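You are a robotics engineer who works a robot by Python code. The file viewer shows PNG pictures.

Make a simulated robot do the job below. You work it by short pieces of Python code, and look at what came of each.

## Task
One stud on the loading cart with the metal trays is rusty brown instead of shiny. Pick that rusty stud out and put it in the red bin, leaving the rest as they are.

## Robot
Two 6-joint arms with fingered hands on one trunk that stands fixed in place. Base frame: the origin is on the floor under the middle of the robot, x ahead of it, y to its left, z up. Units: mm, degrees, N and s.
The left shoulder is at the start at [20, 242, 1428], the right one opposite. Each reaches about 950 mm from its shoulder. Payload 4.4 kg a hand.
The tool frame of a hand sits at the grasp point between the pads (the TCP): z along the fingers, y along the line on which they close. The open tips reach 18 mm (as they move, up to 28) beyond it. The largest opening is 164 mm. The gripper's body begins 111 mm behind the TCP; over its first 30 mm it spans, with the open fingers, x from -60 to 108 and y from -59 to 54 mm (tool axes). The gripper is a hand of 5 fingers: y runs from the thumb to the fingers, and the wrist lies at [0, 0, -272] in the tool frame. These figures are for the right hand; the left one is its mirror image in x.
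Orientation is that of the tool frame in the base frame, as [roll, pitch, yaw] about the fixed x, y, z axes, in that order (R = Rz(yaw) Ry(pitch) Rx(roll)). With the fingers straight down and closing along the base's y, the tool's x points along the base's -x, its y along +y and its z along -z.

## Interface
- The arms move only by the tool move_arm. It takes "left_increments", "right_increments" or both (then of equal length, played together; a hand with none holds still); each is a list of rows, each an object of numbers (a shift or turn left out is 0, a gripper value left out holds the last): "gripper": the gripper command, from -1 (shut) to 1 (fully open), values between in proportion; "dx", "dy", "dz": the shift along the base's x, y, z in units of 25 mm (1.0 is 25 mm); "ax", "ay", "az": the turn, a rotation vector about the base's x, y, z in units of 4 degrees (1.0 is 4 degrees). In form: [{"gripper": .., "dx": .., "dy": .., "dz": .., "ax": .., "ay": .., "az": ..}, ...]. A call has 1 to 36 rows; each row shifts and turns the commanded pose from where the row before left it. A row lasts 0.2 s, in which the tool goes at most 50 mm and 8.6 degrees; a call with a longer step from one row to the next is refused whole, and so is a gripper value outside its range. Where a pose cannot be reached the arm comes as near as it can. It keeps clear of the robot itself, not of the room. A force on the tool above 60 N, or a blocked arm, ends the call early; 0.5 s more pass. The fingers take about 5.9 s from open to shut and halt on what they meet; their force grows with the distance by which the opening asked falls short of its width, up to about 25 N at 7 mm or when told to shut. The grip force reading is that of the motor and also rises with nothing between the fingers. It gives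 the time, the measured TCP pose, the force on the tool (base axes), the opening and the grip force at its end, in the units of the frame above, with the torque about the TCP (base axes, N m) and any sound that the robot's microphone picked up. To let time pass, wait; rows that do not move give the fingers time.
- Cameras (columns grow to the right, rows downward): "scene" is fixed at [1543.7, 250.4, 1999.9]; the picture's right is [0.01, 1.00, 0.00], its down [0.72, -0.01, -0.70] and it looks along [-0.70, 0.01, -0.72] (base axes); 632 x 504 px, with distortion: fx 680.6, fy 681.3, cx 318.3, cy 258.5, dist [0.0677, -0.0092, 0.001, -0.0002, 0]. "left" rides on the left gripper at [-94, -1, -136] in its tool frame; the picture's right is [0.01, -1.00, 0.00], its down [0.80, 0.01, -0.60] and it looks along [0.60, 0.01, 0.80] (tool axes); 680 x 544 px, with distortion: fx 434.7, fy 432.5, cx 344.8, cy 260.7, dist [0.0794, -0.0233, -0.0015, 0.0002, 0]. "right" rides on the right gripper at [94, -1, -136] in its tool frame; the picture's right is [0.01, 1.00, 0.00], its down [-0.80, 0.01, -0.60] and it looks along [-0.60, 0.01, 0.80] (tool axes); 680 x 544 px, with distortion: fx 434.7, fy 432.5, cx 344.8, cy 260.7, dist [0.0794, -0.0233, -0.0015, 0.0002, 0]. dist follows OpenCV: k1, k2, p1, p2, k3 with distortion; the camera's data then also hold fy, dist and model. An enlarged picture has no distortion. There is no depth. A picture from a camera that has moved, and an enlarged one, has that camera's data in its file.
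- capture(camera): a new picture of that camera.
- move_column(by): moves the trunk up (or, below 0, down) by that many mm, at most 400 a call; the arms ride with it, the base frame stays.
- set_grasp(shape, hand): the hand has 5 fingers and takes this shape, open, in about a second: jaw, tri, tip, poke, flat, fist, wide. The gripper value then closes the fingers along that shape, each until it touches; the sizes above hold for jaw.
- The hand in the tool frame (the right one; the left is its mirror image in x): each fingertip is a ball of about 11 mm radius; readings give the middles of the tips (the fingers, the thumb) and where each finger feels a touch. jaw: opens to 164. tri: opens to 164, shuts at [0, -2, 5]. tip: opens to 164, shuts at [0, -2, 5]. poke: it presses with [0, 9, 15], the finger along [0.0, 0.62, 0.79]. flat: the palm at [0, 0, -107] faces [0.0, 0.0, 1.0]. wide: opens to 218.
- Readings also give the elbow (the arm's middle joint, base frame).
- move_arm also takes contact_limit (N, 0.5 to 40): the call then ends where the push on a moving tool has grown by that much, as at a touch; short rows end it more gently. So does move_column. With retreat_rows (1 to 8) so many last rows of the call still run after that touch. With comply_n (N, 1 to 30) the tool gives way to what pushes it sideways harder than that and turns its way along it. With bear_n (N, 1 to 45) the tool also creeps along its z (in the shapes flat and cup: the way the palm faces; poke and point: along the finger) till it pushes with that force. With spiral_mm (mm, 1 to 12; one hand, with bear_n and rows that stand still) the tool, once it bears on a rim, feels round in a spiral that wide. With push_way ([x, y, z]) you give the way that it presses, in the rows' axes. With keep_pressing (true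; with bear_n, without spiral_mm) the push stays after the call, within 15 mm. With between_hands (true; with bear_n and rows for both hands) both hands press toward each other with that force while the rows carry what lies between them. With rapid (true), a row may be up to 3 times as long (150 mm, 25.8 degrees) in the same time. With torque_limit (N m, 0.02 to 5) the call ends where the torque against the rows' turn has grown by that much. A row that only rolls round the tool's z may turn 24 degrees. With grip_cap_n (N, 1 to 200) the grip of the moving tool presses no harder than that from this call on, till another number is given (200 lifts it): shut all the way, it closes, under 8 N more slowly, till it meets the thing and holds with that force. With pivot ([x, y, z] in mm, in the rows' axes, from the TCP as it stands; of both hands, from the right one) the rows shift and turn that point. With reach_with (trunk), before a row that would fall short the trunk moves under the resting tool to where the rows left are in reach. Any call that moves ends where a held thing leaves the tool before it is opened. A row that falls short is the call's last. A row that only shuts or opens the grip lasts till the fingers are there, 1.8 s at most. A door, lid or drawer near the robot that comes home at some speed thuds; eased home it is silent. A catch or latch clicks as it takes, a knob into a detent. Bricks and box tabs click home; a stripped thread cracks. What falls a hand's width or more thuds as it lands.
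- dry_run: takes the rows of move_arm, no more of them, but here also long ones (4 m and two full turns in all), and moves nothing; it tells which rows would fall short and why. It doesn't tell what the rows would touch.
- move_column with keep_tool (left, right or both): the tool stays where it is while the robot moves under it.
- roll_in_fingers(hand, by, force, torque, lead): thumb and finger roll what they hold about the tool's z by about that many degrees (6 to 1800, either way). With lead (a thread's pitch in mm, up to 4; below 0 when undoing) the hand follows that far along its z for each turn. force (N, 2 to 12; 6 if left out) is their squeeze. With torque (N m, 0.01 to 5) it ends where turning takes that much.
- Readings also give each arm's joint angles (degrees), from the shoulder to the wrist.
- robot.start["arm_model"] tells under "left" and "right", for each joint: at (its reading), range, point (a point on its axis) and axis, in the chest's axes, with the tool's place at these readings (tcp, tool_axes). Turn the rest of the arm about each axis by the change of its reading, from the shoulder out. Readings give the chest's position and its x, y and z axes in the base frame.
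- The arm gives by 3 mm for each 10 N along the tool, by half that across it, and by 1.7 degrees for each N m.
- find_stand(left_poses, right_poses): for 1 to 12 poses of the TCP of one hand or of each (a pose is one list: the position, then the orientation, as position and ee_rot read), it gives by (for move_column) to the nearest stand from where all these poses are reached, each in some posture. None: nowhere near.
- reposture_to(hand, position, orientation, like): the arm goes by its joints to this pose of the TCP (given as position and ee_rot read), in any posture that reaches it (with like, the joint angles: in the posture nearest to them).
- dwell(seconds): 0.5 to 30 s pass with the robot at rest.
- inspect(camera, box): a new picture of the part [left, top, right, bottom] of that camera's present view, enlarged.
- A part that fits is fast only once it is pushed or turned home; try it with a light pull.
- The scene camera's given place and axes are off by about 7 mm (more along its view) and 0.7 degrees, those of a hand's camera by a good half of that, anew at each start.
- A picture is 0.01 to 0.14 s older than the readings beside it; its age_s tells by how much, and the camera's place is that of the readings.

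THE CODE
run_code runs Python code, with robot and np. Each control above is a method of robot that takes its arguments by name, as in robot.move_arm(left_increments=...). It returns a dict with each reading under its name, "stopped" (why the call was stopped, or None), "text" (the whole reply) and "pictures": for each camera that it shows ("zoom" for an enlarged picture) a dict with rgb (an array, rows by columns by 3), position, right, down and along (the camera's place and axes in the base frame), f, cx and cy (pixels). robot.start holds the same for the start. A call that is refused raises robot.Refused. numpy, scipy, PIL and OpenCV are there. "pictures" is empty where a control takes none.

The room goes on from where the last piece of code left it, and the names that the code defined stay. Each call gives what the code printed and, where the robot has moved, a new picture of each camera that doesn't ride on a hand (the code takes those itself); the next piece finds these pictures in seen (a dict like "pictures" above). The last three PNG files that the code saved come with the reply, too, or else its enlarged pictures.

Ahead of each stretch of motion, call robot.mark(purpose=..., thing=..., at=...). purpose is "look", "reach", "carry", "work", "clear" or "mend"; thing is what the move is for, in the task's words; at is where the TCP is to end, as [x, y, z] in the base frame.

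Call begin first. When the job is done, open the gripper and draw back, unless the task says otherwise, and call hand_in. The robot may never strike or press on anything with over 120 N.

Request:
begin()

```text
The code runs in /workdir/runs/start0.
t: 0.0
left_position: [372.3, 670.5, 1062.8]
left_ee_rot: [-179.8, -0.2, -180.0]
left_force: [0.3, -0.3, 0.3]
left_wrist_torque: [0.0, -0.02, 0.0]
left_width: 163.8
left_gripper_force: 0.0
left_shape: jaw
left_fingertips: [[-42.5, 93.1, 6.3], [-14.5, 92.3, 6.1], [14.3, 93.1, 5.6], [42.7, 93.2, 5.6], [0.1, -96.8, 3.8]]
left_joint angles: [-0.9, 79.0, 0.0, 81.8, 79.2, -87.4, 81.7]
left_elbow: [47.0, 593.1, 1361.0]
right_position: [523.7, -114.6, 819.3]
right_ee_rot: [-179.9, -0.1, -180.0]
right_force: [0.0, 0.1, -0.4]
right_wrist_torque: [-0.03, 0.01, 0.0]
right_width: 163.9
right_gripper_force: 0.1
right_shape: jaw
right_fingertips: [[42.5, 92.1, 6.4], [13.8, 92.9, 7.3], [-13.9, 92.8, 6.4], [-42.3, 92.7, 7.1], [-0.2, -95.8, 4.7]]
right_joint angles: [26.1, -7.6, 0.0, 65.3, -5.2, -90.0, -79.3]
right_elbow: [195.9, -182.8, 1123.7]
trunk travel left (down, up): [-680.0, 62.0]
chest position: [7.5, 6.1, 1426.3]
chest axes: [[1.0, 0.0, -0.0057], [0.0, 1.0, -0.0041], [0.0057, 0.0041, 1.0]]
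at 0 s; pictures: scene
```

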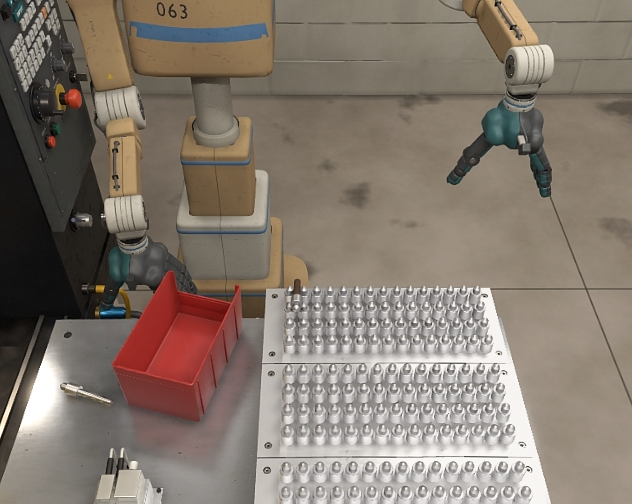

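```python
from PIL import Image
import cv2
def save(p,name):
    Image.fromarray(np.asarray(p['rgb']).astype(np.uint8)).save(name)
r=robot.inspect(camera='scene',box=[255,260,355,340]); z1=r['pictures']['zoom']; save(z1,'z1.png')
print({k:v for k,v in z1.items() if k!='rgb'})
r=robot.capture(camera='right'); pr=r['pictures']['right']; save(pr,'r.png')
print({k:v for k,v in pr.items() if k!='rgb'})
r=robot.capture(camera='left'); pl=r['pictures']['left']; save(pl,'l.png')
print({k:v for k,v in pl.items() if k!='rgb'})
print(robot.start.keys())
print(robot.start['arm_model'])
print({k:v for k,v in robot.start['pictures']['scene'].items() if k!='rgb'})
```

```text
{'position': array([1543.7,  250.4, 1999.9]), 'right': array([0.0122, 0.9999, 0.    ]), 'down': array([ 0.7155, -0.0087, -0.6986]), 'along': array([-0.6986,  0.0085, -0.7155]), 'f': 4300.5, 'cx': 399.8, 'cy': -9.4, 'age_s': 0.087}
{'position': array([ 429.6, -114.8,  956. ]), 'right': array([-1.220e-02,  9.999e-01, -7.000e-04]), 'down': array([0.8007, 0.0102, 0.599 ]), 'along': array([ 0.5989,  0.0068, -0.8007]), 'f': 434.7, 'cx': 344.8, 'cy': 260.7, 'fy': 432.5, 'dist': array([ 0.0794, -0.0233, -0.0015,  0.0002,  0.    ]), 'model': 'radial', 'age_s': 0.035}
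{'position': array([ 465.7,  669.2, 1198.2]), 'right': array([-0.0128, -0.9999,  0.0031]), 'down': array([-0.7977,  0.0121,  0.603 ]), 'along': array([-0.603 ,  0.0053, -0.7978]), 'f': 434.7, 'cx': 344.8, 'cy': 260.7, 'fy': 432.5, 'dist': array([ 0.0794, -0.0233, -0.0015,  0.0002,  0.    ]), 'model': 'radial', 'age_s': 0.024}
dict_keys(['stopped', 'text', 't', 'left_position', 'left_ee_rot', 'left_force', 'left_wrist_torque', 'left_width', 'left_gripper_force', 'left_shape', 'left_fingertips', 'left_joint angles', 'left_elbow', 'right_position', 'right_ee_rot', 'right_force', 'right_wrist_torque', 'right_width', 'right_gripper_force', 'right_shape', 'right_fingertips', 'right_joint angles', 'right_elbow', 'trunk travel left (down, up)', 'chest position', 'chest axes', 'pictures', 'arm_model'])
{'left': {'at': [-0.94, 79.01, 0.0, 81.85, 79.2, -87.4, 81.68], 'range': [[-66.0, 170.0], [-23.0, 147.0], [0.0, 0.0], [2.0, 144.0], [-164.0, 164.0], [-115.0, 115.0], [-172.0, 172.0]], 'point': [[13.1, 164.6, 1.8], [12.8, 236.6, 2.1], [12.0, 340.8, -17.7], [41.2, 584.1, -64.2], [139.9, 629.1, -73.7], [359.4, 661.1, -82.0], [359.8, 661.4, -137.0]], 'axis': [[0.0014, -0.9541, -0.2994], [0.9999, 0.0049, -0.0108], [0.0, 0.0, 0.0], [-0.0097, -0.1866, -0.9824], [-0.9889, -0.1442, 0.0372], [0.1441, -0.9896, -0.0041], [-0.0075, -0.0052, 1.0]], 'slides': [False, False, False, False, False, False, False], 'tcp': [361.4, 662.5, -354.0], 'tool_axes': [[-1.0, 0.0006, -0.0075], [0.0005, 1.0, 0.0052], [0.0075, 0.0052, -1.0]]}, 'right': {'at': [26.11, -7.64, 0.0, 65.35, -5.17, -90.03, -79.32], 'range': [[-66.0, 170.0], [-23.0, 147.0], [0.0, 0.0], [2.0, 144.0], [-164.0, 164.0], [-115.0, 115.0], [-172.0, 172.0]], 'point': [[13.1, -176.2, 0.4], [22.5, -247.6, 2.2], [65.3, -230.2, -93.2], [192.9, -185.6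, -302.9], [295.3, -163.4, -332.4], [513.4, -122.3, -330.0], [513.9, -121.9, -385.0]], 'axis': [[-0.0014, -0.9565, 0.2916], [-0.8959, -0.1283, -0.4253], [0.0, 0.0, 0.0], [0.1852, -0.9781, -0.0951], [0.9827, 0.185, 0.011], [0.1851, -0.9827, -0.005], [0.0094, 0.0069, -0.9999]], 'slides': [False, False, False, False, False, False, False], 'tcp': [516.0, -120.4, -602.0], 'tool_axes': [[-1.0, 0.0002, -0.0094], [0.0002, 1.0, 0.0069], [0.0094, 0.0069, -0.9999]]}}
{'position': array([1543.7,  250.4, 1999.9]), 'right': array([0.0122, 0.9999, 0.    ]), 'down': array([ 0.7155, -0.0087, -0.6986]), 'along': array([-0.6986,  0.0085, -0.7155]), 'f': 680.6, 'cx': 318.3, 'cy': 258.5, 'fy': 681.3, 'dist': array([ 0.0677, -0.0092,  0.001 , -0.0002,  0.    ]), 'model': 'radial', 'age_s': 0.087}
at 0 s; pictures: z1.png, r.png, l.png
```

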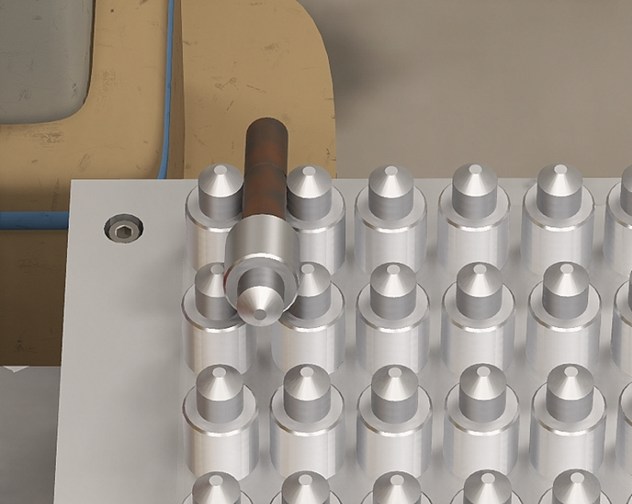

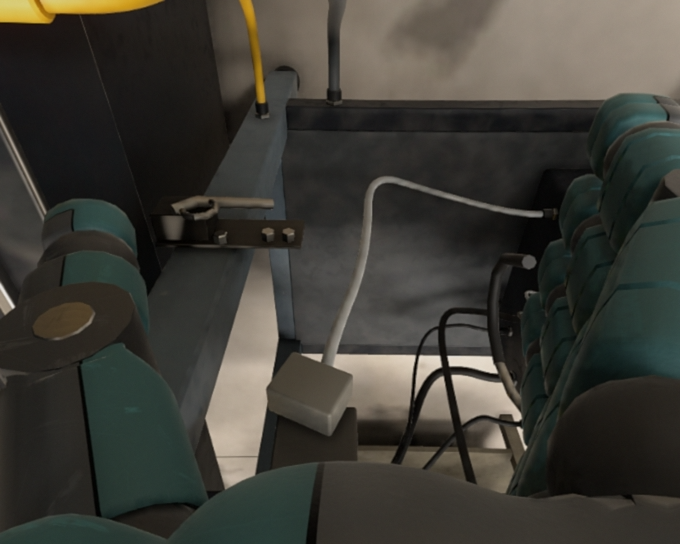

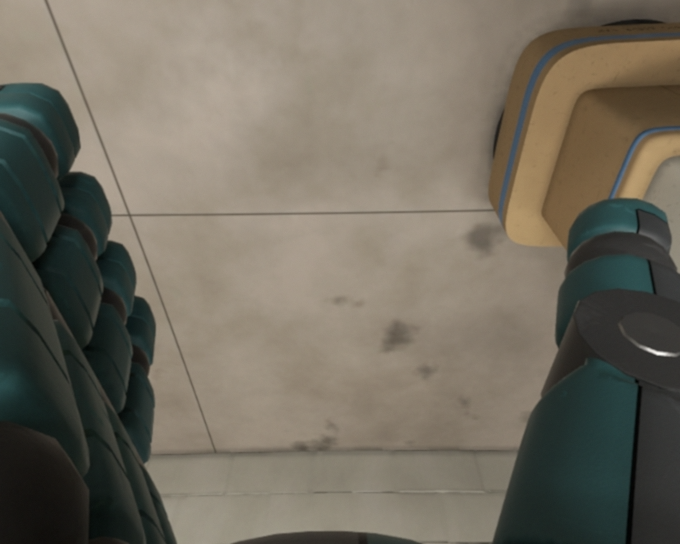

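```python
def zoom(cam,box,name):
    r=robot.inspect(camera=cam,box=box); z=r['pictures']['zoom']; save(z,name); return z
za=zoom('scene',[250,270,545,504],'a.png')
zb=zoom('scene',[20,260,280,470],'b.png')
zc=zoom('scene',[275,272,325,318],'c.png')
```

```text
at 0 s; pictures: a.png, b.png, c.png
```

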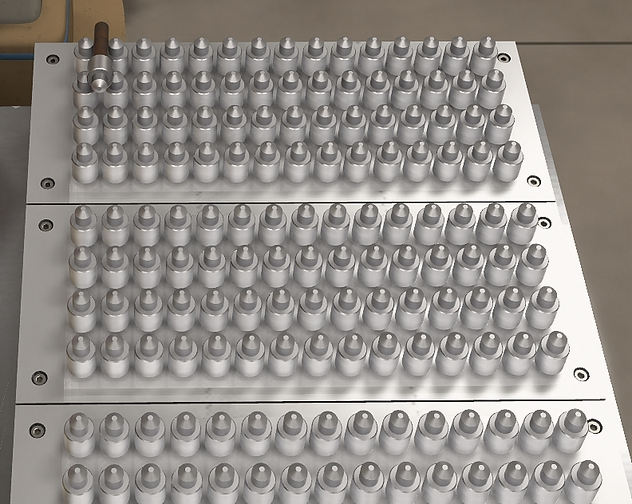

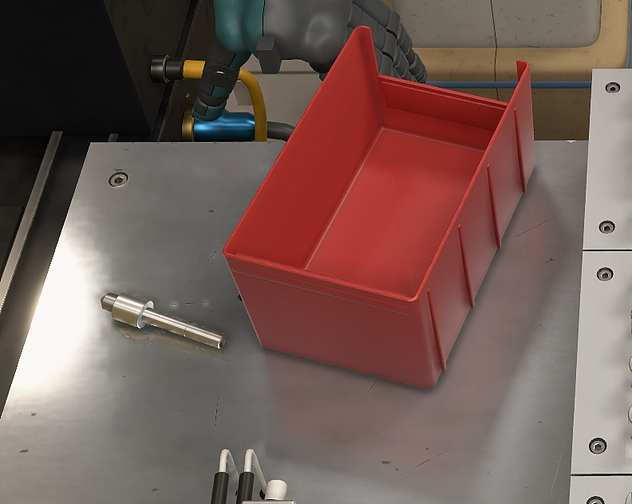

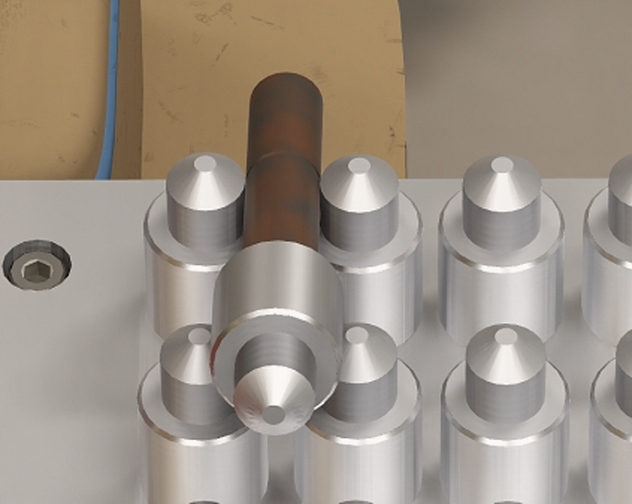

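```python
def ray(p,u,v):
    f=p['f']; fy=p.get('fy',f)
    if 'dist' in p:
        K=np.array([[f,0,p['cx']],[0,fy,p['cy']],[0,0,1]])
        x,y=cv2.undistortPoints(np.array([[[u,v]]],float),K,np.array(p['dist']))[0,0]
    else:
        x,y=(u-p['cx'])/f,(v-p['cy'])/fy
    d=np.array(p['along'])+x*np.array(p['right'])+y*np.array(p['down'])
    return np.array(p['position']),d
def atz(p,u,v,z):
    o,d=ray(p,u,v); return o+d*(z-o[2])/d[2]
def proj(p,P):
    P=np.atleast_2d(P)-np.array(p['position'])
    c=np.stack([P@np.array(p['right']),P@np.array(p['down']),P@np.array(p['along'])],1)
    f=p['f']; fy=p.get('fy',f)
    K=np.array([[f,0,p['cx']],[0,fy,p['cy']],[0,0,1]])
    return cv2.projectPoints(c,np.zeros(3),np.zeros(3),K,np.array(p.get('dist',np.zeros(5)),float))[0][:,0]
np.set_printoptions(precision=1,suppress=True)
for Z in (900,950):
  print(Z)
  for uv in [(204.5,163),(358,164.5),(502,164),(199,335),(357,335),(505,335)]:
    print(uv,atz(zc,*uv,Z))
  for uv in [(84,40),(487,39),(85,144),(512,144),(83,208),(81,335),(80,414)]:
    print(uv,atz(za,*uv,Z))
zd=zoom('scene',[50,370,120,420],'a.png')
ze=zoom('scene',[430,80,580,210],'b.png')
zf=zoom('scene',[70,210,220,330],'c.png')
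```

```text
900
(204.5, 163) [554.9 200.7 900. ]
(358, 164.5) [555.6 231.  900. ]
(502, 164) [555.8 259.5 900. ]
(199, 335) [599.5 200.4 900. ]
(357, 335) [599.9 230.9 900. ]
(505, 335) [600.3 259.6 900. ]
(84, 40) [555.8 199.1 900. ]
(487, 39) [559.4 605.1 900. ]
(85, 144) [687.7 202.4 900. ]
(512, 144) [692.6 605.5 900. ]
(83, 208) [761.  201.8 900. ]
(81, 335) [891.4 202.5 900. ]
(80, 414) [963.9 203.1 900. ]
950
(204.5, 163) [599.8 203.  950. ]
(358, 164.5) [600.5 231.9 950. ]
(502, 164) [600.8 259.  950. ]
(199, 335) [642.5 202.7 950. ]
(357, 335) [642.8 231.8 950. ]
(505, 335) [643.1 259.1 950. ]
(84, 40) [600.7 201.4 950. ]
(487, 39) [604.2 589.  950. ]
(85, 144) [726.6 204.6 950. ]
(512, 144) [731.3 589.3 950. ]
(83, 208) [796.5 204.  950. ]
(81, 335) [921.1 204.7 950. ]
(80, 414) [990.3 205.2 950. ]
at 0 s; pictures: a.png, b.png, c.png
```

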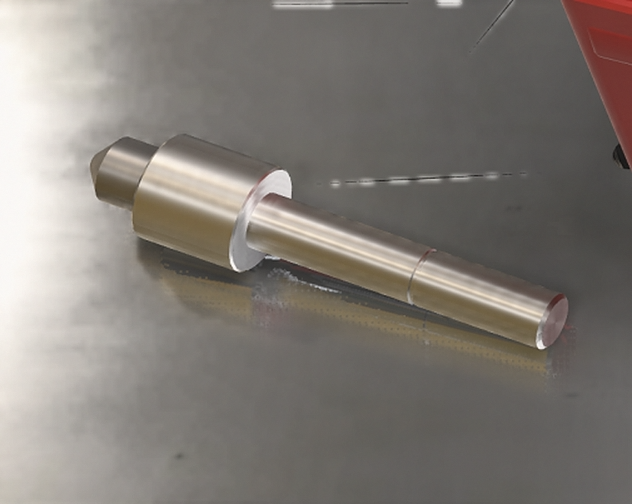

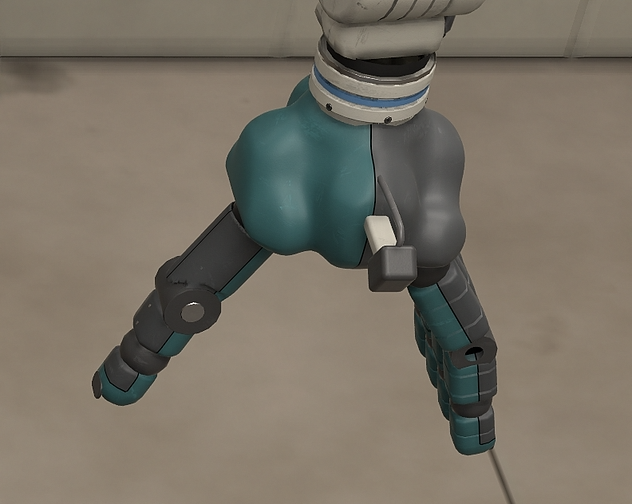

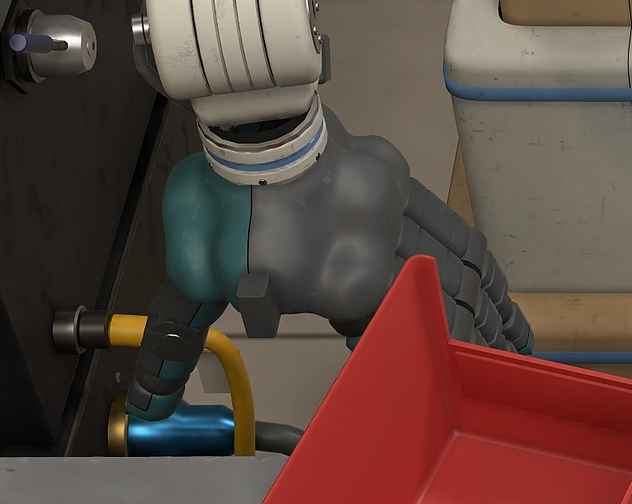

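```python
from scipy.spatial.transform import Rotation as Rot
print('bottom',atz(zb,262,346,900),atz(zb,433,390,900))
for Z in (1000,1010,1020,1030):
    print(Z,[atz(zb,*uv,Z) for uv in [(223,253),(416,303),(362,27),(526,62)]])
print('floor inner',[atz(zb,*uv,903) for uv in [(383,127),(481,152),(303,268)]])
def Rtool(tilt,yaw=0,roll=0):
    R0=np.diag([-1.,1,-1])
    return Rot.from_euler('z',yaw,degrees=True).as_matrix()@Rot.from_euler('y',-tilt,degrees=True).as_matrix()@Rot.from_euler('x',roll,degrees=True).as_matrix()@R0
def rpy(R): return Rot.from_matrix(R).as_euler('xyz',degrees=True)
print(np.round(Rtool(20),2).tolist())
for P,R in [([660,222,1130],Rtool(20)),([710,220,1035],Rtool(20)),([740,30,1120],Rtool(25,-15)),([740,30,930],Rtool(25,-15)),([740,30,930],Rtool(35,-15))]:
    print(P,robot.find_stand(left_poses=[list(P)+list(map(float,rpy(R)))])['text'])
```

```text
bottom [843.  -93.9 900. ] [883.2  42.4 900. ]
1000 [array([ 826.9, -105.7, 1000. ]), array([ 872.2,   41.4, 1000. ]), array([ 599.3,  -35.1, 1000. ]), array([ 640.2,  104.2, 1000. ])]
1010 [array([ 834.1, -102.1, 1010. ]), array([ 878.9,   43.5, 1010. ]), array([ 608.7,  -32.2, 1010. ]), array([ 649.3,  105.7, 1010. ])]
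1020 [array([ 841.2,  -98.6, 1020. ]), array([ 885.7,   45.6, 1020. ]), array([ 618.2,  -29.4, 1020. ]), array([ 658.3,  107.2, 1020. ])]
1030 [array([ 848.4,  -95. , 1030. ]), array([ 892.4,   47.7, 1030. ]), array([ 627.6,  -26.5, 1030. ]), array([ 667.3,  108.6, 1030. ])]
floor inner [array([626.7, -28.2, 903. ]), array([655.4,  58.9, 903. ]), array([772.7, -73.2, 903. ])]
[[-0.94, 0.0, 0.34], [0.0, 1.0, 0.0], [-0.34, 0.0, -0.94]]
[660, 222, 1130] by: 0.0
[710, 220, 1035] by: -100.0
[740, 30, 1120] by: 0.0
[740, 30, 930] by: -300.0
[740, 30, 930] by: -300.0
at 0 s; pictures: scene
```

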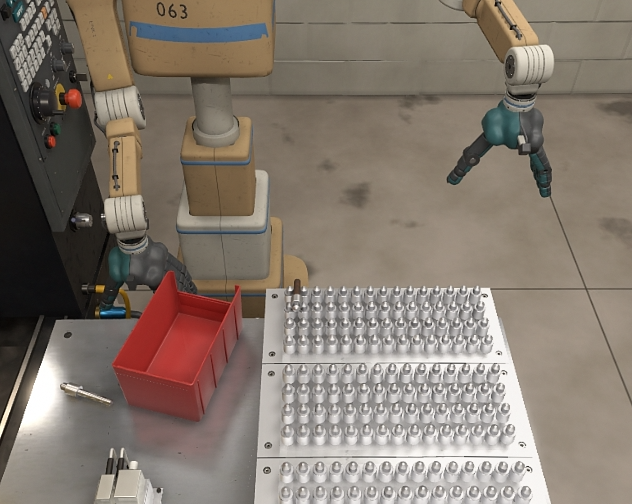

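```python
from scipy.optimize import least_squares
am=robot.start['arm_model']['left']
CH=np.array(robot.start['chest position']); CA=np.array(robot.start['chest axes']).T
def fk(q,dz=0,pts=False):
    T=np.eye(4); out=[]
    for i in range(7):
        a=np.array(am['axis'][i]); p=np.array(am['point'][i])
        out.append(CA@(T[:3,:3]@p+T[:3,3])+CH+[0,0,dz])
        if np.linalg.norm(a)<.5: continue
        R=Rot.from_rotvec(a/np.linalg.norm(a)*np.radians(q[i]-am['at'][i])).as_matrix()
        M=np.eye(4); M[:3,:3]=R; M[:3,3]=p-R@p; T=T@M
    P=CA@(T[:3,:3]@np.array(am['tcp'])+T[:3,3])+CH+[0,0,dz]
    R=CA@T[:3,:3]@np.array(am['tool_axes']).T
    return (P,R,out) if pts else (P,R)
idx=[0,1,3,4,5,6]; rg=np.array(am['range'])[idx]
def ik(P,R,dz=0,q0=None):
    def full(x):
        q=np.zeros(7); q[idx]=x; return q
    def res(x):
        p,r=fk(full(x),dz); return np.r_[p-P,300*Rot.from_matrix(r@R.T).as_rotvec()]
    x0=np.array(q0 if q0 is not None else [50,10,0,50,20,-80,90],float)[idx]
    s=least_squares(res,np.clip(x0,rg[:,0]+.1,rg[:,1]-.1),bounds=(rg[:,0],rg[:,1]))
    return full(s.x),np.linalg.norm(s.fun)
print(fk(am['at']))
for dz in (0,-100,-200):
  print(dz)
  for P,a in [([660,222,1130],(20,0)),([710,220,1035],(20,0)),([710,220,1035],(30,0)),([730,30,1120],(25,-15)),([730,30,930],(25,-15)),([730,30,930],(35,-17)),([730,30,930],(45,-17)),([700,30,930],(35,-17))]:
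    print(P,a,*ik(np.array(P),Rtool(*a),dz))
def pose(r,h='left'): return np.array(r[h+'_position']),Rot.from_euler('xyz',r[h+'_ee_rot'],degrees=True).as_matrix()
def row(P0,R0,P1,R1,g=None):
    d=(np.array(P1)-P0)/25; a=np.degrees(Rot.from_matrix(R1@R0.T).as_rotvec())/4
    o=dict(dx=d[0],dy=d[1],dz=d[2],ax=a[0],ay=a[1],az=a[2])
    if g is not None: o['gripper']=g
    return {k:float(v) for k,v in o.items()}
P0,R0=pose(robot.start)
print(robot.dry_run(left_increments=[row(P0,R0,[660,222,1130],Rtool(20)),row(np.array([660,222,1130]),Rtool(20),[710,220,1035],Rtool(20))])['text'])
```

```text
(array([ 366.9,  667.1, 1067.5]), array([[-1.,  0.,  0.],
       [ 0.,  1.,  0.],
       [-0.,  0., -1.]]))
0
[660, 222, 1130] (20, 0) [  43.9   12.6    0.    87.5   12.6 -109.7  102.2] 4.682086267825478e-13
[710, 220, 1035] (20, 0) [ 44.8  10.1   0.   67.8   9.7 -91.   99.1] 2.1148349641040616e-13
[710, 220, 1035] (30, 0) [ 36.8   8.4   0.   78.9   6.1 -84.4  99.1] 2.14324227853305e-13
[730, 30, 1120] (25, -15) [ 56.7  -4.2   0.   63.1   3.2 -91.3  94.6] 6.268862157765079e-13
[730, 30, 930] (25, -15) [ 51.4  -6.2   0.   39.    0.5 -62.3  93.4] 3.6612867460988445e-13
[730, 30, 930] (35, -17) [ 40.5  -7.6   0.   53.3  -1.3 -56.6  88.5] 3.028535025512313e-13
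[730, 30, 930] (45, -17) [ 32.7  -9.    0.   60.3  -2.  -46.5  85.5] 3.859169136736029e-13
[700, 30, 930] (35, -17) [ 34.  -10.    0.   63.4  -3.9 -60.9  86.9] 4.835430117034506e-13
-100
[660, 222, 1130] (20, 0) [  52.8   17.7    0.    86.6   19.8 -115.   105.1] 22.413079001219426
[710, 220, 1035] (20, 0) [  51.2   13.3    0.    73.6   13.1 -103.   101.1] 1.7183710434572133e-13
[710, 220, 1035] (30, 0) [ 43.6  11.8   0.   85.2   9.7 -97.2 101.2] 1.0051672966770532e-12
[730, 30, 1120] (25, -15) [  65.4   -1.1    0.    65.     7.5 -101.2   96.9] 6.94521232061884e-13
[730, 30, 930] (25, -15) [ 51.7  -5.8   0.   56.1   0.9 -79.6  93.4] 2.701140861749343e-13
[730, 30, 930] (35, -17) [ 42.2  -7.6   0.   68.1  -1.  -73.   88.8] 3.614865631334209e-13
[730, 30, 930] (45, -17) [ 34.2  -9.6   0.   75.5  -2.5 -63.1  85.7] 6.695973134776963e-13
[700, 30, 930] (35, -17) [ 36.9 -10.2   0.   76.7  -3.8 -76.7  87.2] 5.621486047367121e-13
-200
[660, 222, 1130] (20, 0) [  63.4   23.3    0.    79.2   27.9 -115.   106.3] 58.820471596636175
[710, 220, 1035] (20, 0) [  60.3   16.8    0.    73.9   17.2 -112.3  103. ] 1.3639182031316446e-13
[710, 220, 1035] (30, 0) [  53.    15.9    0.    86.5   14.3 -107.6  103.7] 2.1903903621366894e-13
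[730, 30, 1120] (25, -15) [  76.4    2.8    0.    61.1   12.9 -107.7   99.1] 5.606877734438872e-13
[730, 30, 930] (25, -15) [ 57.4  -3.9   0.   63.6   3.5 -92.4  94.8] 1.416607697806999e-11
[730, 30, 930] (35, -17) [ 48.4  -5.9   0.   75.9   1.1 -86.4  90.7] 6.125066329461315e-13
[730, 30, 930] (45, -17) [ 40.3  -8.5   0.   84.3  -1.5 -77.4  87.8] 1.7389321269334351e-13
[700, 30, 930] (35, -17) [ 43.9  -8.5   0.   83.9  -1.8 -90.4  89.4] 2.4872308918038206e-13
every row is in reach
left fingertips at the last pose, as now bent (base frame): [[750.0, 312.0, 1047.0], [722.0, 312.0, 1037.0], [696.0, 312.0, 1027.0], [669.0, 312.0, 1017.0], [708.0, 122.0, 1034.0]]
at 0 s; pictures: scene
```

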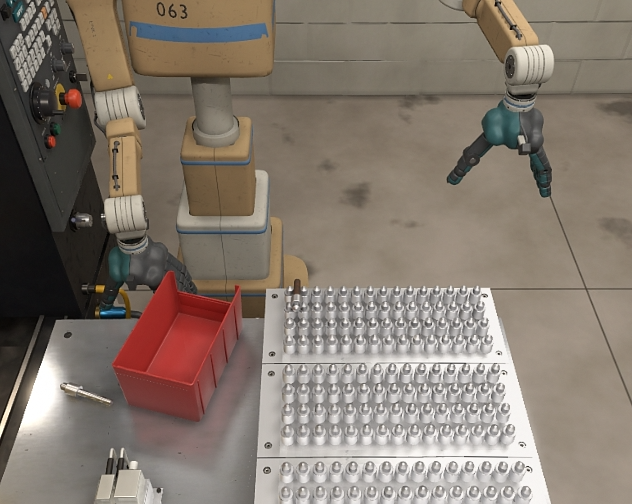

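```python
H1=np.array([650,222,1145.]); RH=Rtool(25)
print(ik(H1,RH))
robot.mark(purpose='reach',thing='rusty stud',at=H1.tolist())
r=robot.set_grasp(shape='tip',hand='left'); print(r['text']); last=r
ze=zoom('scene',[430,80,580,210],'b.png')
pl=robot.capture(camera='left')['pictures']['left']; save(pl,'l.png')
```

```text
(array([  40.6,   12.3,    0. ,   95.7,   11.4, -109.6,  102.6]), np.float64(1.9495963119003602e-11))
t: 0.9
left_position: [370.6, 670.4, 1061.7]
left_ee_rot: [-179.7, -0.3, -180.0]
left_force: [-0.5, 0.3, 0.1]
left_wrist_torque: [0.01, -0.01, -0.03]
left_width: 163.8
left_gripper_force: 0.1
left_shape: tip
left_fingertips: [[-42.5, 93.1, 6.3], [-14.5, 92.3, 6.1], [14.3, 93.1, 5.6], [42.7, 93.2, 5.6], [0.1, -96.8, 3.8]]
left_joint angles: [-0.8, 78.8, 0.0, 81.8, 79.1, -87.6, 81.7]
left_elbow: [47.2, 591.1, 1362.4]
right_position: [523.9, -114.7, 819.6]
right_ee_rot: [-179.9, -0.1, -180.0]
right_force: [-0.6, 1.0, -0.6]
right_wrist_torque: [0.01, -0.02, 0.0]
right_width: 163.9
right_gripper_force: 0.0
right_shape: jaw
right_fingertips: [[42.5, 92.1, 6.4], [13.8, 92.9, 7.3], [-13.9, 92.8, 6.4], [-42.3, 92.7, 7.1], [-0.2, -95.8, 4.7]]
right_joint angles: [26.2, -7.6, 0.0, 65.3, -5.2, -90.1, -79.3]
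right_elbow: [200.9, -180.1, 1124.2]
trunk travel left (down, up): [-680.0, 62.0]
chest position: [7.5, 6.0, 1426.3]
chest axes: [[1.0, 0.0, -0.0057], [0.0, 1.0, -0.004], [0.0057, 0.004, 1.0]]
at 1 s; pictures: scene, b.png, l.png
```

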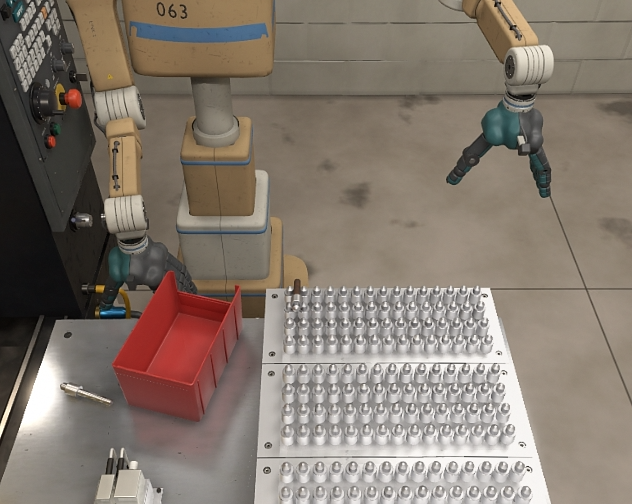

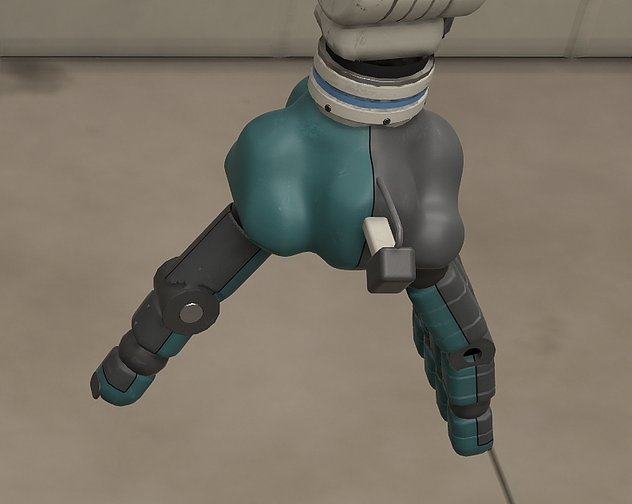

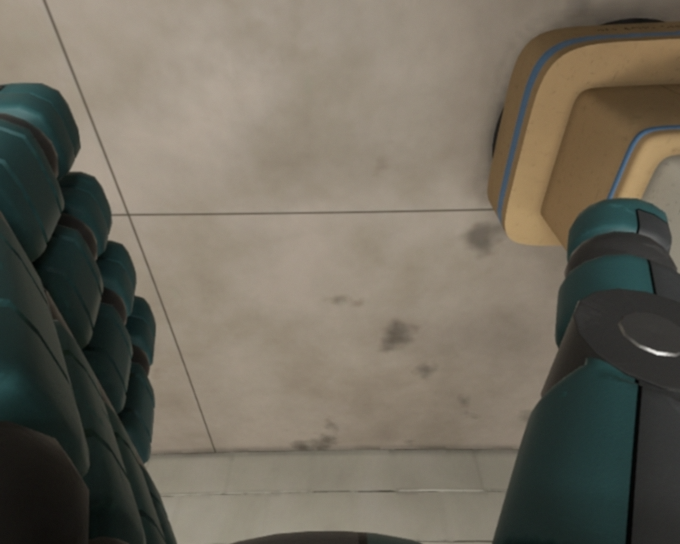

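```python
from math import comb
def bez(pts,s):
    n=len(pts)-1; return sum(comb(n,i)*(1-s)**(n-i)*s**i*np.array(p,float) for i,p in enumerate(pts))
def path(pts,Ra,Rb,n,g=None):
    rv=Rot.from_matrix(Rb@Ra.T).as_rotvec(); rows=[]; Pp,Rp=np.array(pts[0],float),Ra
    for i in range(1,n+1):
        t=i/n; s=t*t*(3-2*t)
        P=bez(pts,s); R=Rot.from_rotvec(rv*s).as_matrix()@Ra
        rows.append(row(Pp,Rp,P,R,g)); Pp,Rp=P,R
    return rows
def show(r):
    print('\n'.join(l for l in r['text'].split('\n') if not l.startswith('right') and not l.startswith('trunk')), r['stopped'])
P0,R0=pose(last)
rows=path([P0,[430,560,1165],[580,260,1175],H1],R0,RH,22,g=-0.42)
d=robot.dry_run(left_increments=rows); print(d['text'])
if 'every row is in reach' in d['text']:
    robot.mark(purpose='reach',thing='rusty stud',at=H1.tolist())
    last=robot.move_arm(left_increments=rows); show(last); r1=last
    p1=robot.capture(camera='left')['pictures']['left']; save(p1,'l.png')
    zs1=zoom('scene',[200,130,420,330],'b.png')
```

```text
left hand would fall short: row 13, 14, 16 (row 13: joint 5 at its end (1 is at the shoulder); short by 32.0 mm and 1.0 degrees; another posture of the arm reaches the last pose; with reach_with the robot looks for a place from which the rows are in reach)
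left fingertips at the last pose, as now bent (base frame): [[691.0, 314.0, 1162.0], [664.0, 314.0, 1149.0], [639.0, 314.0, 1138.0], [613.0, 314.0, 1125.0], [650.0, 124.0, 1146.0]]
at 1 s; pictures: scene
```

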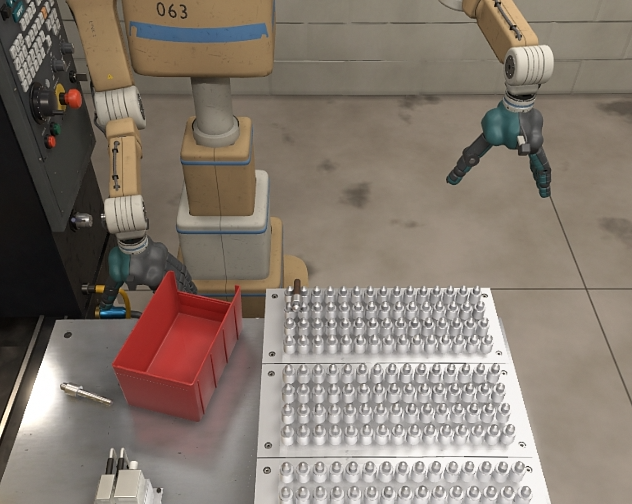

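```python
H1=np.array([650,222,1125.]); RH=Rtool(28)
rows=path([P0,[450,560,1115],[590,270,1135],H1],R0,RH,22,g=-0.42)
d=robot.dry_run(left_increments=rows); print(d['text'])
if 'every row is in reach' in d['text']:
    robot.mark(purpose='reach',thing='rusty stud',at=H1.tolist())
    last=robot.move_arm(left_increments=rows); show(last); r1=last
    p1=robot.capture(camera='left')['pictures']['left']; save(p1,'l.png')
    zs1=zoom('scene',[200,130,420,330],'b.png')
```

```text
every row is in reach
left fingertips at the last pose, as now bent (base frame): [[690.0, 314.0, 1144.0], [664.0, 314.0, 1130.0], [639.0, 314.0, 1117.0], [614.0, 314.0, 1103.0], [650.0, 124.0, 1125.0]]
t: 6.4
left_position: [648.9, 220.1, 1129.0]
left_ee_rot: [179.9, 28.1, -179.9]
left_force: [-0.2, -1.2, -1.1]
left_wrist_torque: [0.01, 0.05, 0.01]
left_width: 48.5
left_gripper_force: 0.0
left_shape: tip
left_fingertips: [[-42.4, 34.8, 6.7], [-15.0, 34.7, 6.8], [13.6, 35.2, 6.8], [43.1, 35.3, 7.6], [0.0, -39.1, 2.4]]
left_joint angles: [36.2, 10.4, 0.0, 100.4, 8.5, -106.7, 101.7]
left_elbow: [267.6, 278.9, 1163.8]
left joints allow a turn about the tool's z of: [270.0, -70.0]
chest position: [9.4, 1.8, 1426.5]
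chest axes: [[1.0, 0.0, -0.0074], [0.0, 1.0, -0.0009], [0.0074, 0.0009, 1.0]] None
at 6 s; pictures: scene, l.png, b.png
```

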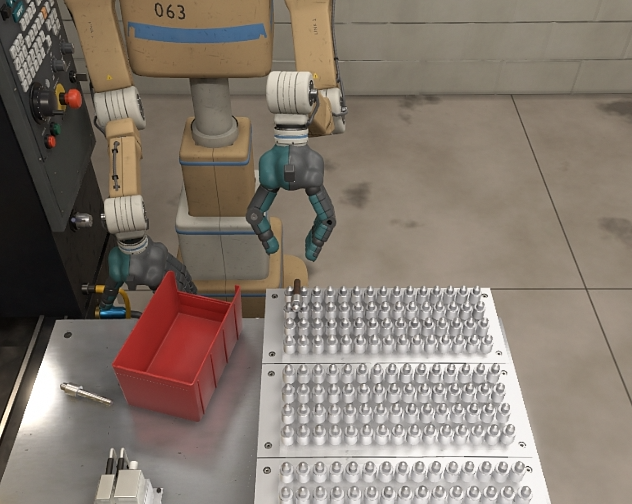

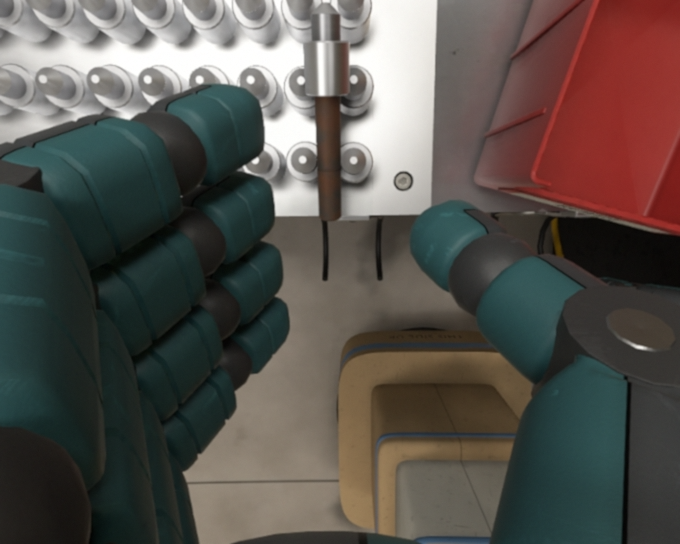

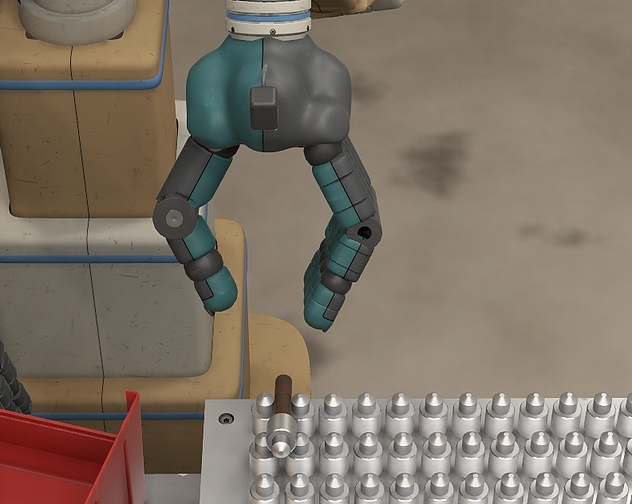

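```python
h1a=zoom('left',[260,0,400,112],'a.png')
h1b=zoom('left',[260,120,420,248],'b.png')
zs1b=zoom('scene',[240,195,350,283],'c.png')
print({k:v for k,v in h1a.items() if k!='rgb'}, h1a['rgb'].shape, zc['f'],zd['f'])
```

```text
{'position': array([ 667.5,  219.1, 1291.6]), 'right': array([-0., -1., -0.]), 'down': array([-1. ,  0. ,  0.2]), 'along': array([-0.2,  0. , -1. ]), 'f': 2137.3, 'cx': 411.6, 'cy': 1262.3, 'age_s': 0.021} (545, 680, 3) 7478.0 6266.1
at 6 s; pictures: a.png, b.png, c.png
```

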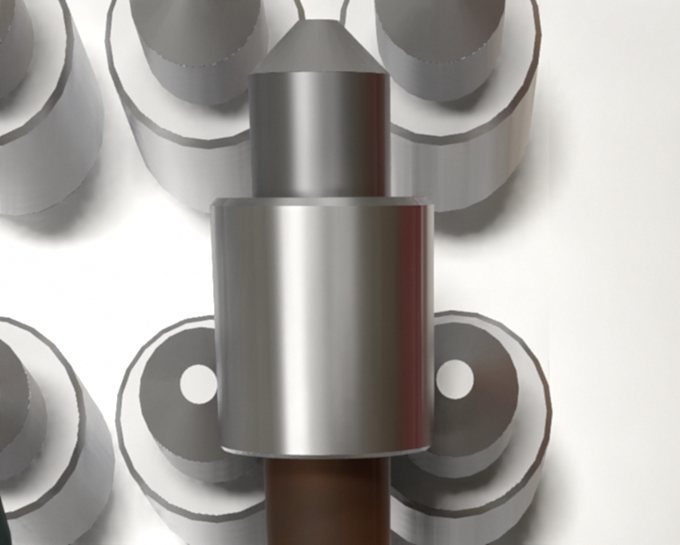

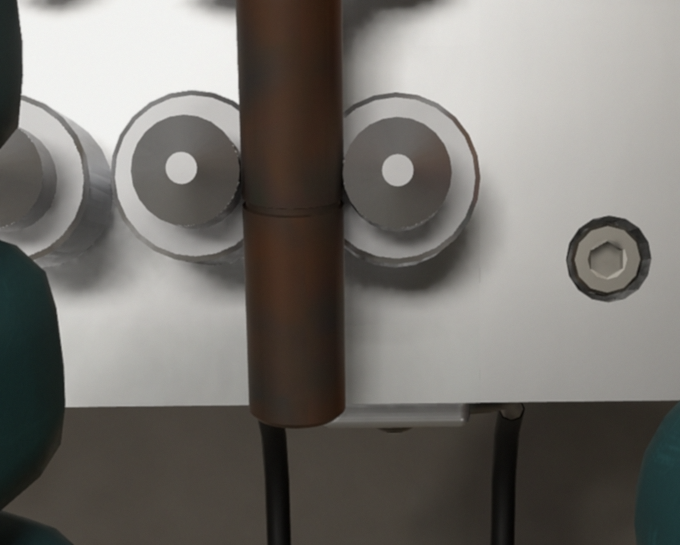

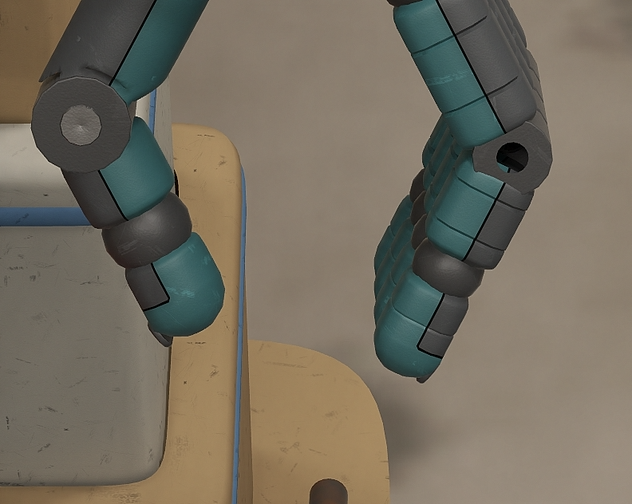

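```python
def tri(obs):
    A=np.zeros((3,3));b=np.zeros(3);L=[]
    for p,u,v in obs:
        o,d=ray(p,u,v); d=d/np.linalg.norm(d); M=np.eye(3)-np.outer(d,d); A+=M;b+=M@o;L.append((o,M))
    X=np.linalg.solve(A,b); return X,[round(float(np.linalg.norm(M@(X-o))),1) for o,M in L]
print(tri([(zc,204.5,163),(h1b,397.5,170)]),tri([(zc,358,164.5),(h1b,181,168)]))
print(tri([(zc,199,335),(h1a,455,379)]),tri([(zc,357,335),(h1a,198,384)]))
def tips(r):
    P,R=pose(r); return P+np.array(r['left_fingertips'])@R.T
RAD=[11.3]*4+[14.3]
def draw(p,pts,rads,name):
    im=np.ascontiguousarray(np.asarray(p['rgb']).astype(np.uint8)).copy()
    for X,rr in zip(pts,rads):
        d=X-np.array(p['position']); d/=np.linalg.norm(d); a=np.cross(d,p['down']);a/=np.linalg.norm(a);b=np.cross(d,a)
        t=np.linspace(0,2*np.pi,40)[:,None]
        uv=proj(p,X+rr*(np.cos(t)*a+np.sin(t)*b))
        cv2.polylines(im,[np.round(uv*16).astype(np.int32)],True,(255,255,0),1,cv2.LINE_AA,4)
    Image.fromarray(im).save(name)
h1c=zoom('left',[150,60,530,364],'a.png')
draw(h1c,tips(r1),RAD,'a.png'); draw(zs1b,tips(r1),RAD,'b.png'); draw(ze,tips(r),RAD,'c.png')
print(proj(h1c,tips(r1)),proj(zs1b,tips(r1)),proj(ze,tips(r)))
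```

```text
(array([ 686. ,  211.6, 1045.9]), [4.3, 4.3]) (array([ 686.8,  238.7, 1047.2]), [5.1, 5.1])
(array([ 727. ,  211.4, 1048.5]), [4.3, 4.3]) (array([ 726.9,  238.5, 1049. ]), [5.0, 5.0])
[[157.  118.3]
 [178.9 250.2]
 [194.6 362. ]
 [210.1 454.5]
 [535.8 319.5]] [[430.3 322.7]
 [429.4 297.7]
 [430.3 272.4]
 [429.9 249.8]
 [198.  273.8]] [[495.2 415.4]
 [481.5 382.9]
 [470.8 349.8]
 [459.  318.8]
 [141.9 364.4]]
at 6 s; pictures: a.png, b.png, c.png
```

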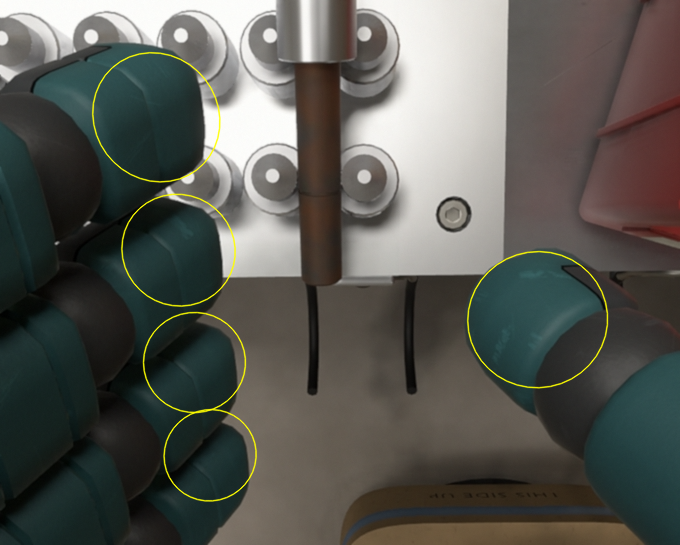

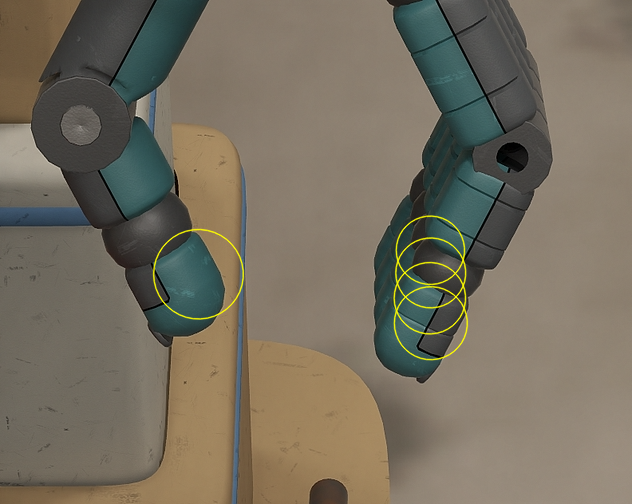

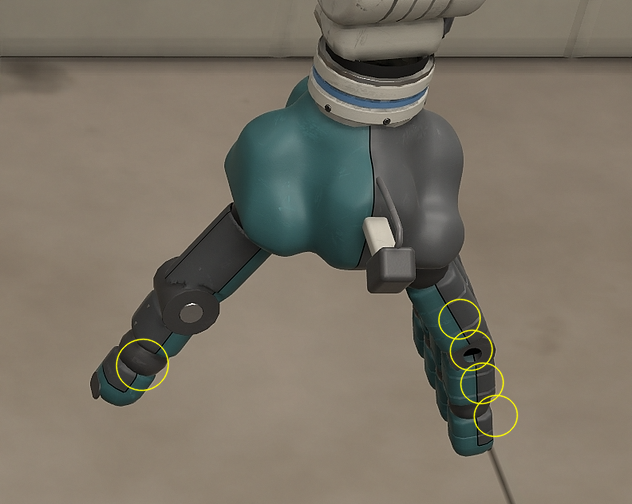

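```python
r0=r
S0=robot.start['pictures']['scene']
def corr(p,e):
    B=np.stack([p['right'],p['down'],p['along']],1)
    B2=B@Rot.from_rotvec(np.radians(e[3:6])).as_matrix()
    q=dict(p); q['position']=np.array(p['position'])+B@e[:3]; q['right'],q['down'],q['along']=B2.T
    return q
def G(g,i,j):
    c,s=np.cos(np.radians(g[3])),np.sin(np.radians(g[3]))
    return np.array([g[0]+c*i*g[4]-s*j*g[5],g[1]+s*i*g[4]+c*j*g[5],g[2]])
# tip flats in the hand picture
h1d=zoom('left',[0,0,300,240],'a.png')
draw(pl,tips(r0),RAD,'b.png')
zg=zoom('scene',[275,275,395,371],'c.png')
def blobs(p,th=200):
    g=cv2.cvtColor(np.asarray(p['rgb']).astype(np.uint8),cv2.COLOR_RGB2GRAY)
    n,l,st,c=cv2.connectedComponentsWithStats((g>th).astype(np.uint8))
    return [(c[i].round(1).tolist(),int(st[i,4])) for i in range(1,n) if 60<st[i,4]<1500 and 0.7<st[i,2]/st[i,3]<1.4 and st[i,4]>0.65*st[i,2]*st[i,3]]
print(blobs(h1d,180)); print(blobs(h1a,180)); print(blobs(h1b,180))
```

```text
[([292.3, 11.8], 287), ([402.5, 10.4], 359), ([445.1, 177.7], 247), ([560.1, 176.4], 252), ([673.3, 176.5], 211), ([329.8, 179.7], 244), ([215.1, 181.0], 235), ([102.6, 184.7], 220)]
[([458.0, 379.1], 854), ([198.3, 383.8], 1139)]
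[([180.7, 167.3], 730)]
at 6 s; pictures: a.png, b.png, c.png
```

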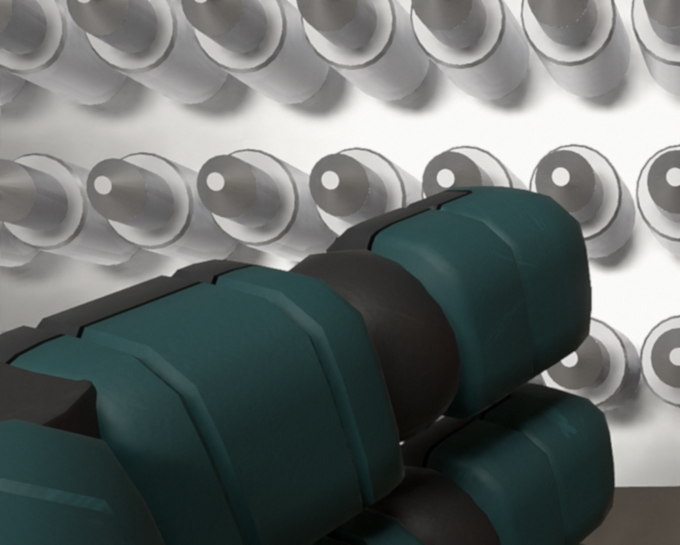

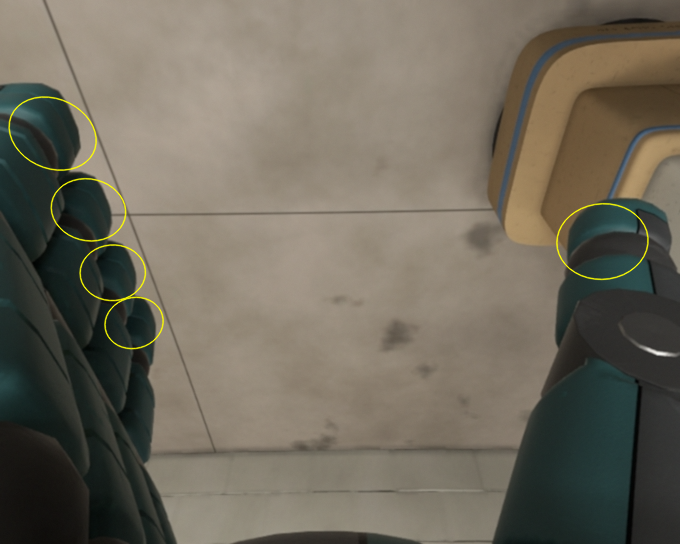

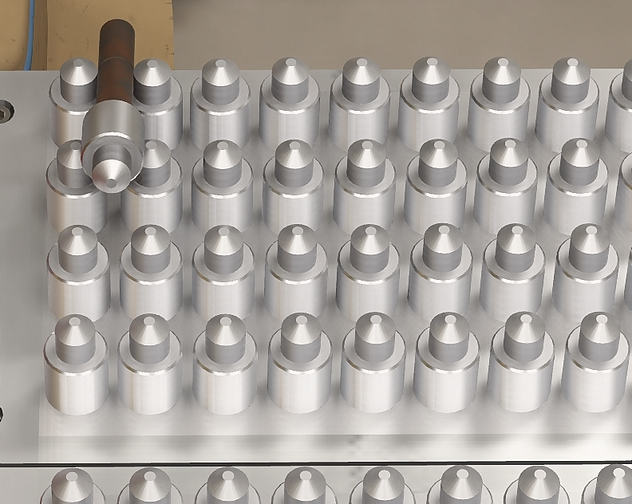

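```python
OBS={(0,0):[('s',zc,204.5,163),('h',h1b,397.5,170)],
(0,1):[('s',zc,358,164.5),('h',h1b,180.8,167.6)],
(0,2):[('s',zc,502,164),('h',h1d,569,358)],
(1,0):[('s',zc,199,335),('h',h1a,455,379)],
(1,1):[('s',zc,357,335),('h',h1a,198.3,383.8)],
(1,2):[('s',zc,505,335),('h',h1d,560.1,176.4)],
(1,3):[('s',zg,294.5,144),('h',h1d,445.1,177.7)],
(1,4):[('s',zg,366.5,143.8),('h',h1d,329.8,179.7)],
(1,5):[('s',zg,438.5,143.5),('h',h1d,215.1,181)],
(1,6):[('s',zg,509.5,142.3),('h',h1d,102.6,184.7)]}
# silhouettes: (cam, pic, centre, radius, side, pixel value, sigma mm)
T1=tips(r1);T0=tips(r0)
SIL=[('s',zs1b,T1[4],1,'r',224,.7),('s',zs1b,T1[4],1,'b',337,.7),('s',zs1b,T1[0],0,'l',374,.7),('s',zs1b,T1[0],0,'b',377,.7),
('s',ze,T0[4],1,'b',405,2),('s',ze,T0[0],0,'b',455,2.5),('s',ze,T0[0],0,'l',451,2),('s',ze,T0[4],1,'l',97,2),
('h',h1c,T1[4],1,'l',467,.7),('h',h1c,T1[4],1,'t',248,1.5),('h',h1c,T1[0],0,'r',205,.7),('h',h1c,T1[1],0,'r',222,.7),('h',h1c,T1[2],0,'r',236,.7),('h',h1c,T1[3],0,'r',247,.7),
('h',pl,T0[4],1,'l',568,1.5),('h',pl,T0[0],0,'r',79,1.5),('h',pl,T0[1],0,'r',111,1.5),('h',pl,T0[2],0,'r',135,1.5),('h',pl,T0[3],0,'r',155,1.5)]
def sil(p,X,rad,side,val):
    uv=proj(p,X)[0]
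    if side in 'lr': a,b=(val,uv[1]-10),(val,uv[1]+10)
    else: a,b=(uv[0]-10,val),(uv[0]+10,val)
    o,d1=ray(p,*a);_,d2=ray(p,*b);n=np.cross(d1,d2);n/=np.linalg.norm(n)
    out={'r':p['right'],'l':-p['right'],'b':p['down'],'t':-p['down']}[side]
    if n@out<0:n=-n
    return n@(o-X)-rad
def bundle():
    keys=list(OBS)
    def res(x):
        E={'s':x[:6],'h':x[6:12]};z=x[12];rr=x[13:15];R=[]
        R+=list(x[:6]/[4,4,7,.45,.45,.45])+list(x[6:12]/[2.3,2.3,4,.27,.27,.27])+list((rr-[11.3,14.3])/.8)
        for k,key in enumerate(keys):
            X=np.r_[x[15+2*k:17+2*k],z]
            for c,p,u,v in OBS[key]:
                q=corr(p,E[c]); dist=(X-q['position'])@q['along']
                R+=list((proj(q,X)[0]-[u,v])*dist/p['f']/.3)
        for c,p,X,t,side,val,sg in SIL: R.append(sil(corr(p,E[c]),X,rr[t],side,val)/sg)
        return np.array(R)
    x0=np.r_[np.zeros(12),1040,11.3,14.3,np.array([[686+40*i,212+27*j] for i,j in keys]).ravel()]
    s=least_squares(res,x0); sd=np.sqrt(np.diag(np.linalg.inv(s.jac.T@s.jac)))
    return s,sd,{key:np.r_[s.x[15+2*k:17+2*k],s.x[12]] for k,key in enumerate(keys)}
s,sd,TP=bundle(); ES,EH=s.x[:6],s.x[6:12]
np.set_printoptions(precision=2,suppress=True)
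print(s.x[:15],sd[:17],s.cost,TP,s.fun[-len(SIL):])
print('tip',tri([(corr(zc,ES),273,414),(corr(h1a,EH),319.5,19)]))
print('bolt',tri([(corr(zc,ES),37,265),(corr(h1b,EH),608.5,258.5)]))
```

```text
[  -0.85   -0.52   -7.72    0.25    0.37   -0.2     0.82   -1.1     7.25
    0.02    0.08    0.19 1052.84   11.13   14.4 ] [3.3  3.36 4.41 0.15 0.15 0.15 0.78 1.14 1.27 0.26 0.2  0.19 1.42 0.46
 0.45 1.13 0.57] 6.0160970138950915 {(0, 0): array([ 684.86,  214.79, 1052.84]), (0, 1): array([ 685.44,  241.2 , 1052.84]), (0, 2): array([ 685.46,  265.8 , 1052.84]), (1, 0): array([ 723.97,  214.45, 1052.84]), (1, 1): array([ 723.96,  240.95, 1052.84]), (1, 2): array([ 724.28,  265.95, 1052.84]), (1, 3): array([ 724.24,  291.24, 1052.84]), (1, 4): array([ 724.22,  316.55, 1052.84]), (1, 5): array([ 724.28,  341.81, 1052.84]), (1, 6): array([ 723.85,  366.73, 1052.84])} [ 0.79 -0.04 -0.61 -0.24 -0.5   0.35  0.5   0.26 -0.13  0.35 -0.07 -0.27
  0.29 -0.1  -1.25  0.16 -0.01  0.43  0.61]
tip (array([ 753.12,  227.27, 1066.87]), [0.1, 0.1])
bolt (array([ 674.94,  184.24, 1015.51]), [0.0, 0.0])
at 6 s; pictures: none, as the robot has not moved
```

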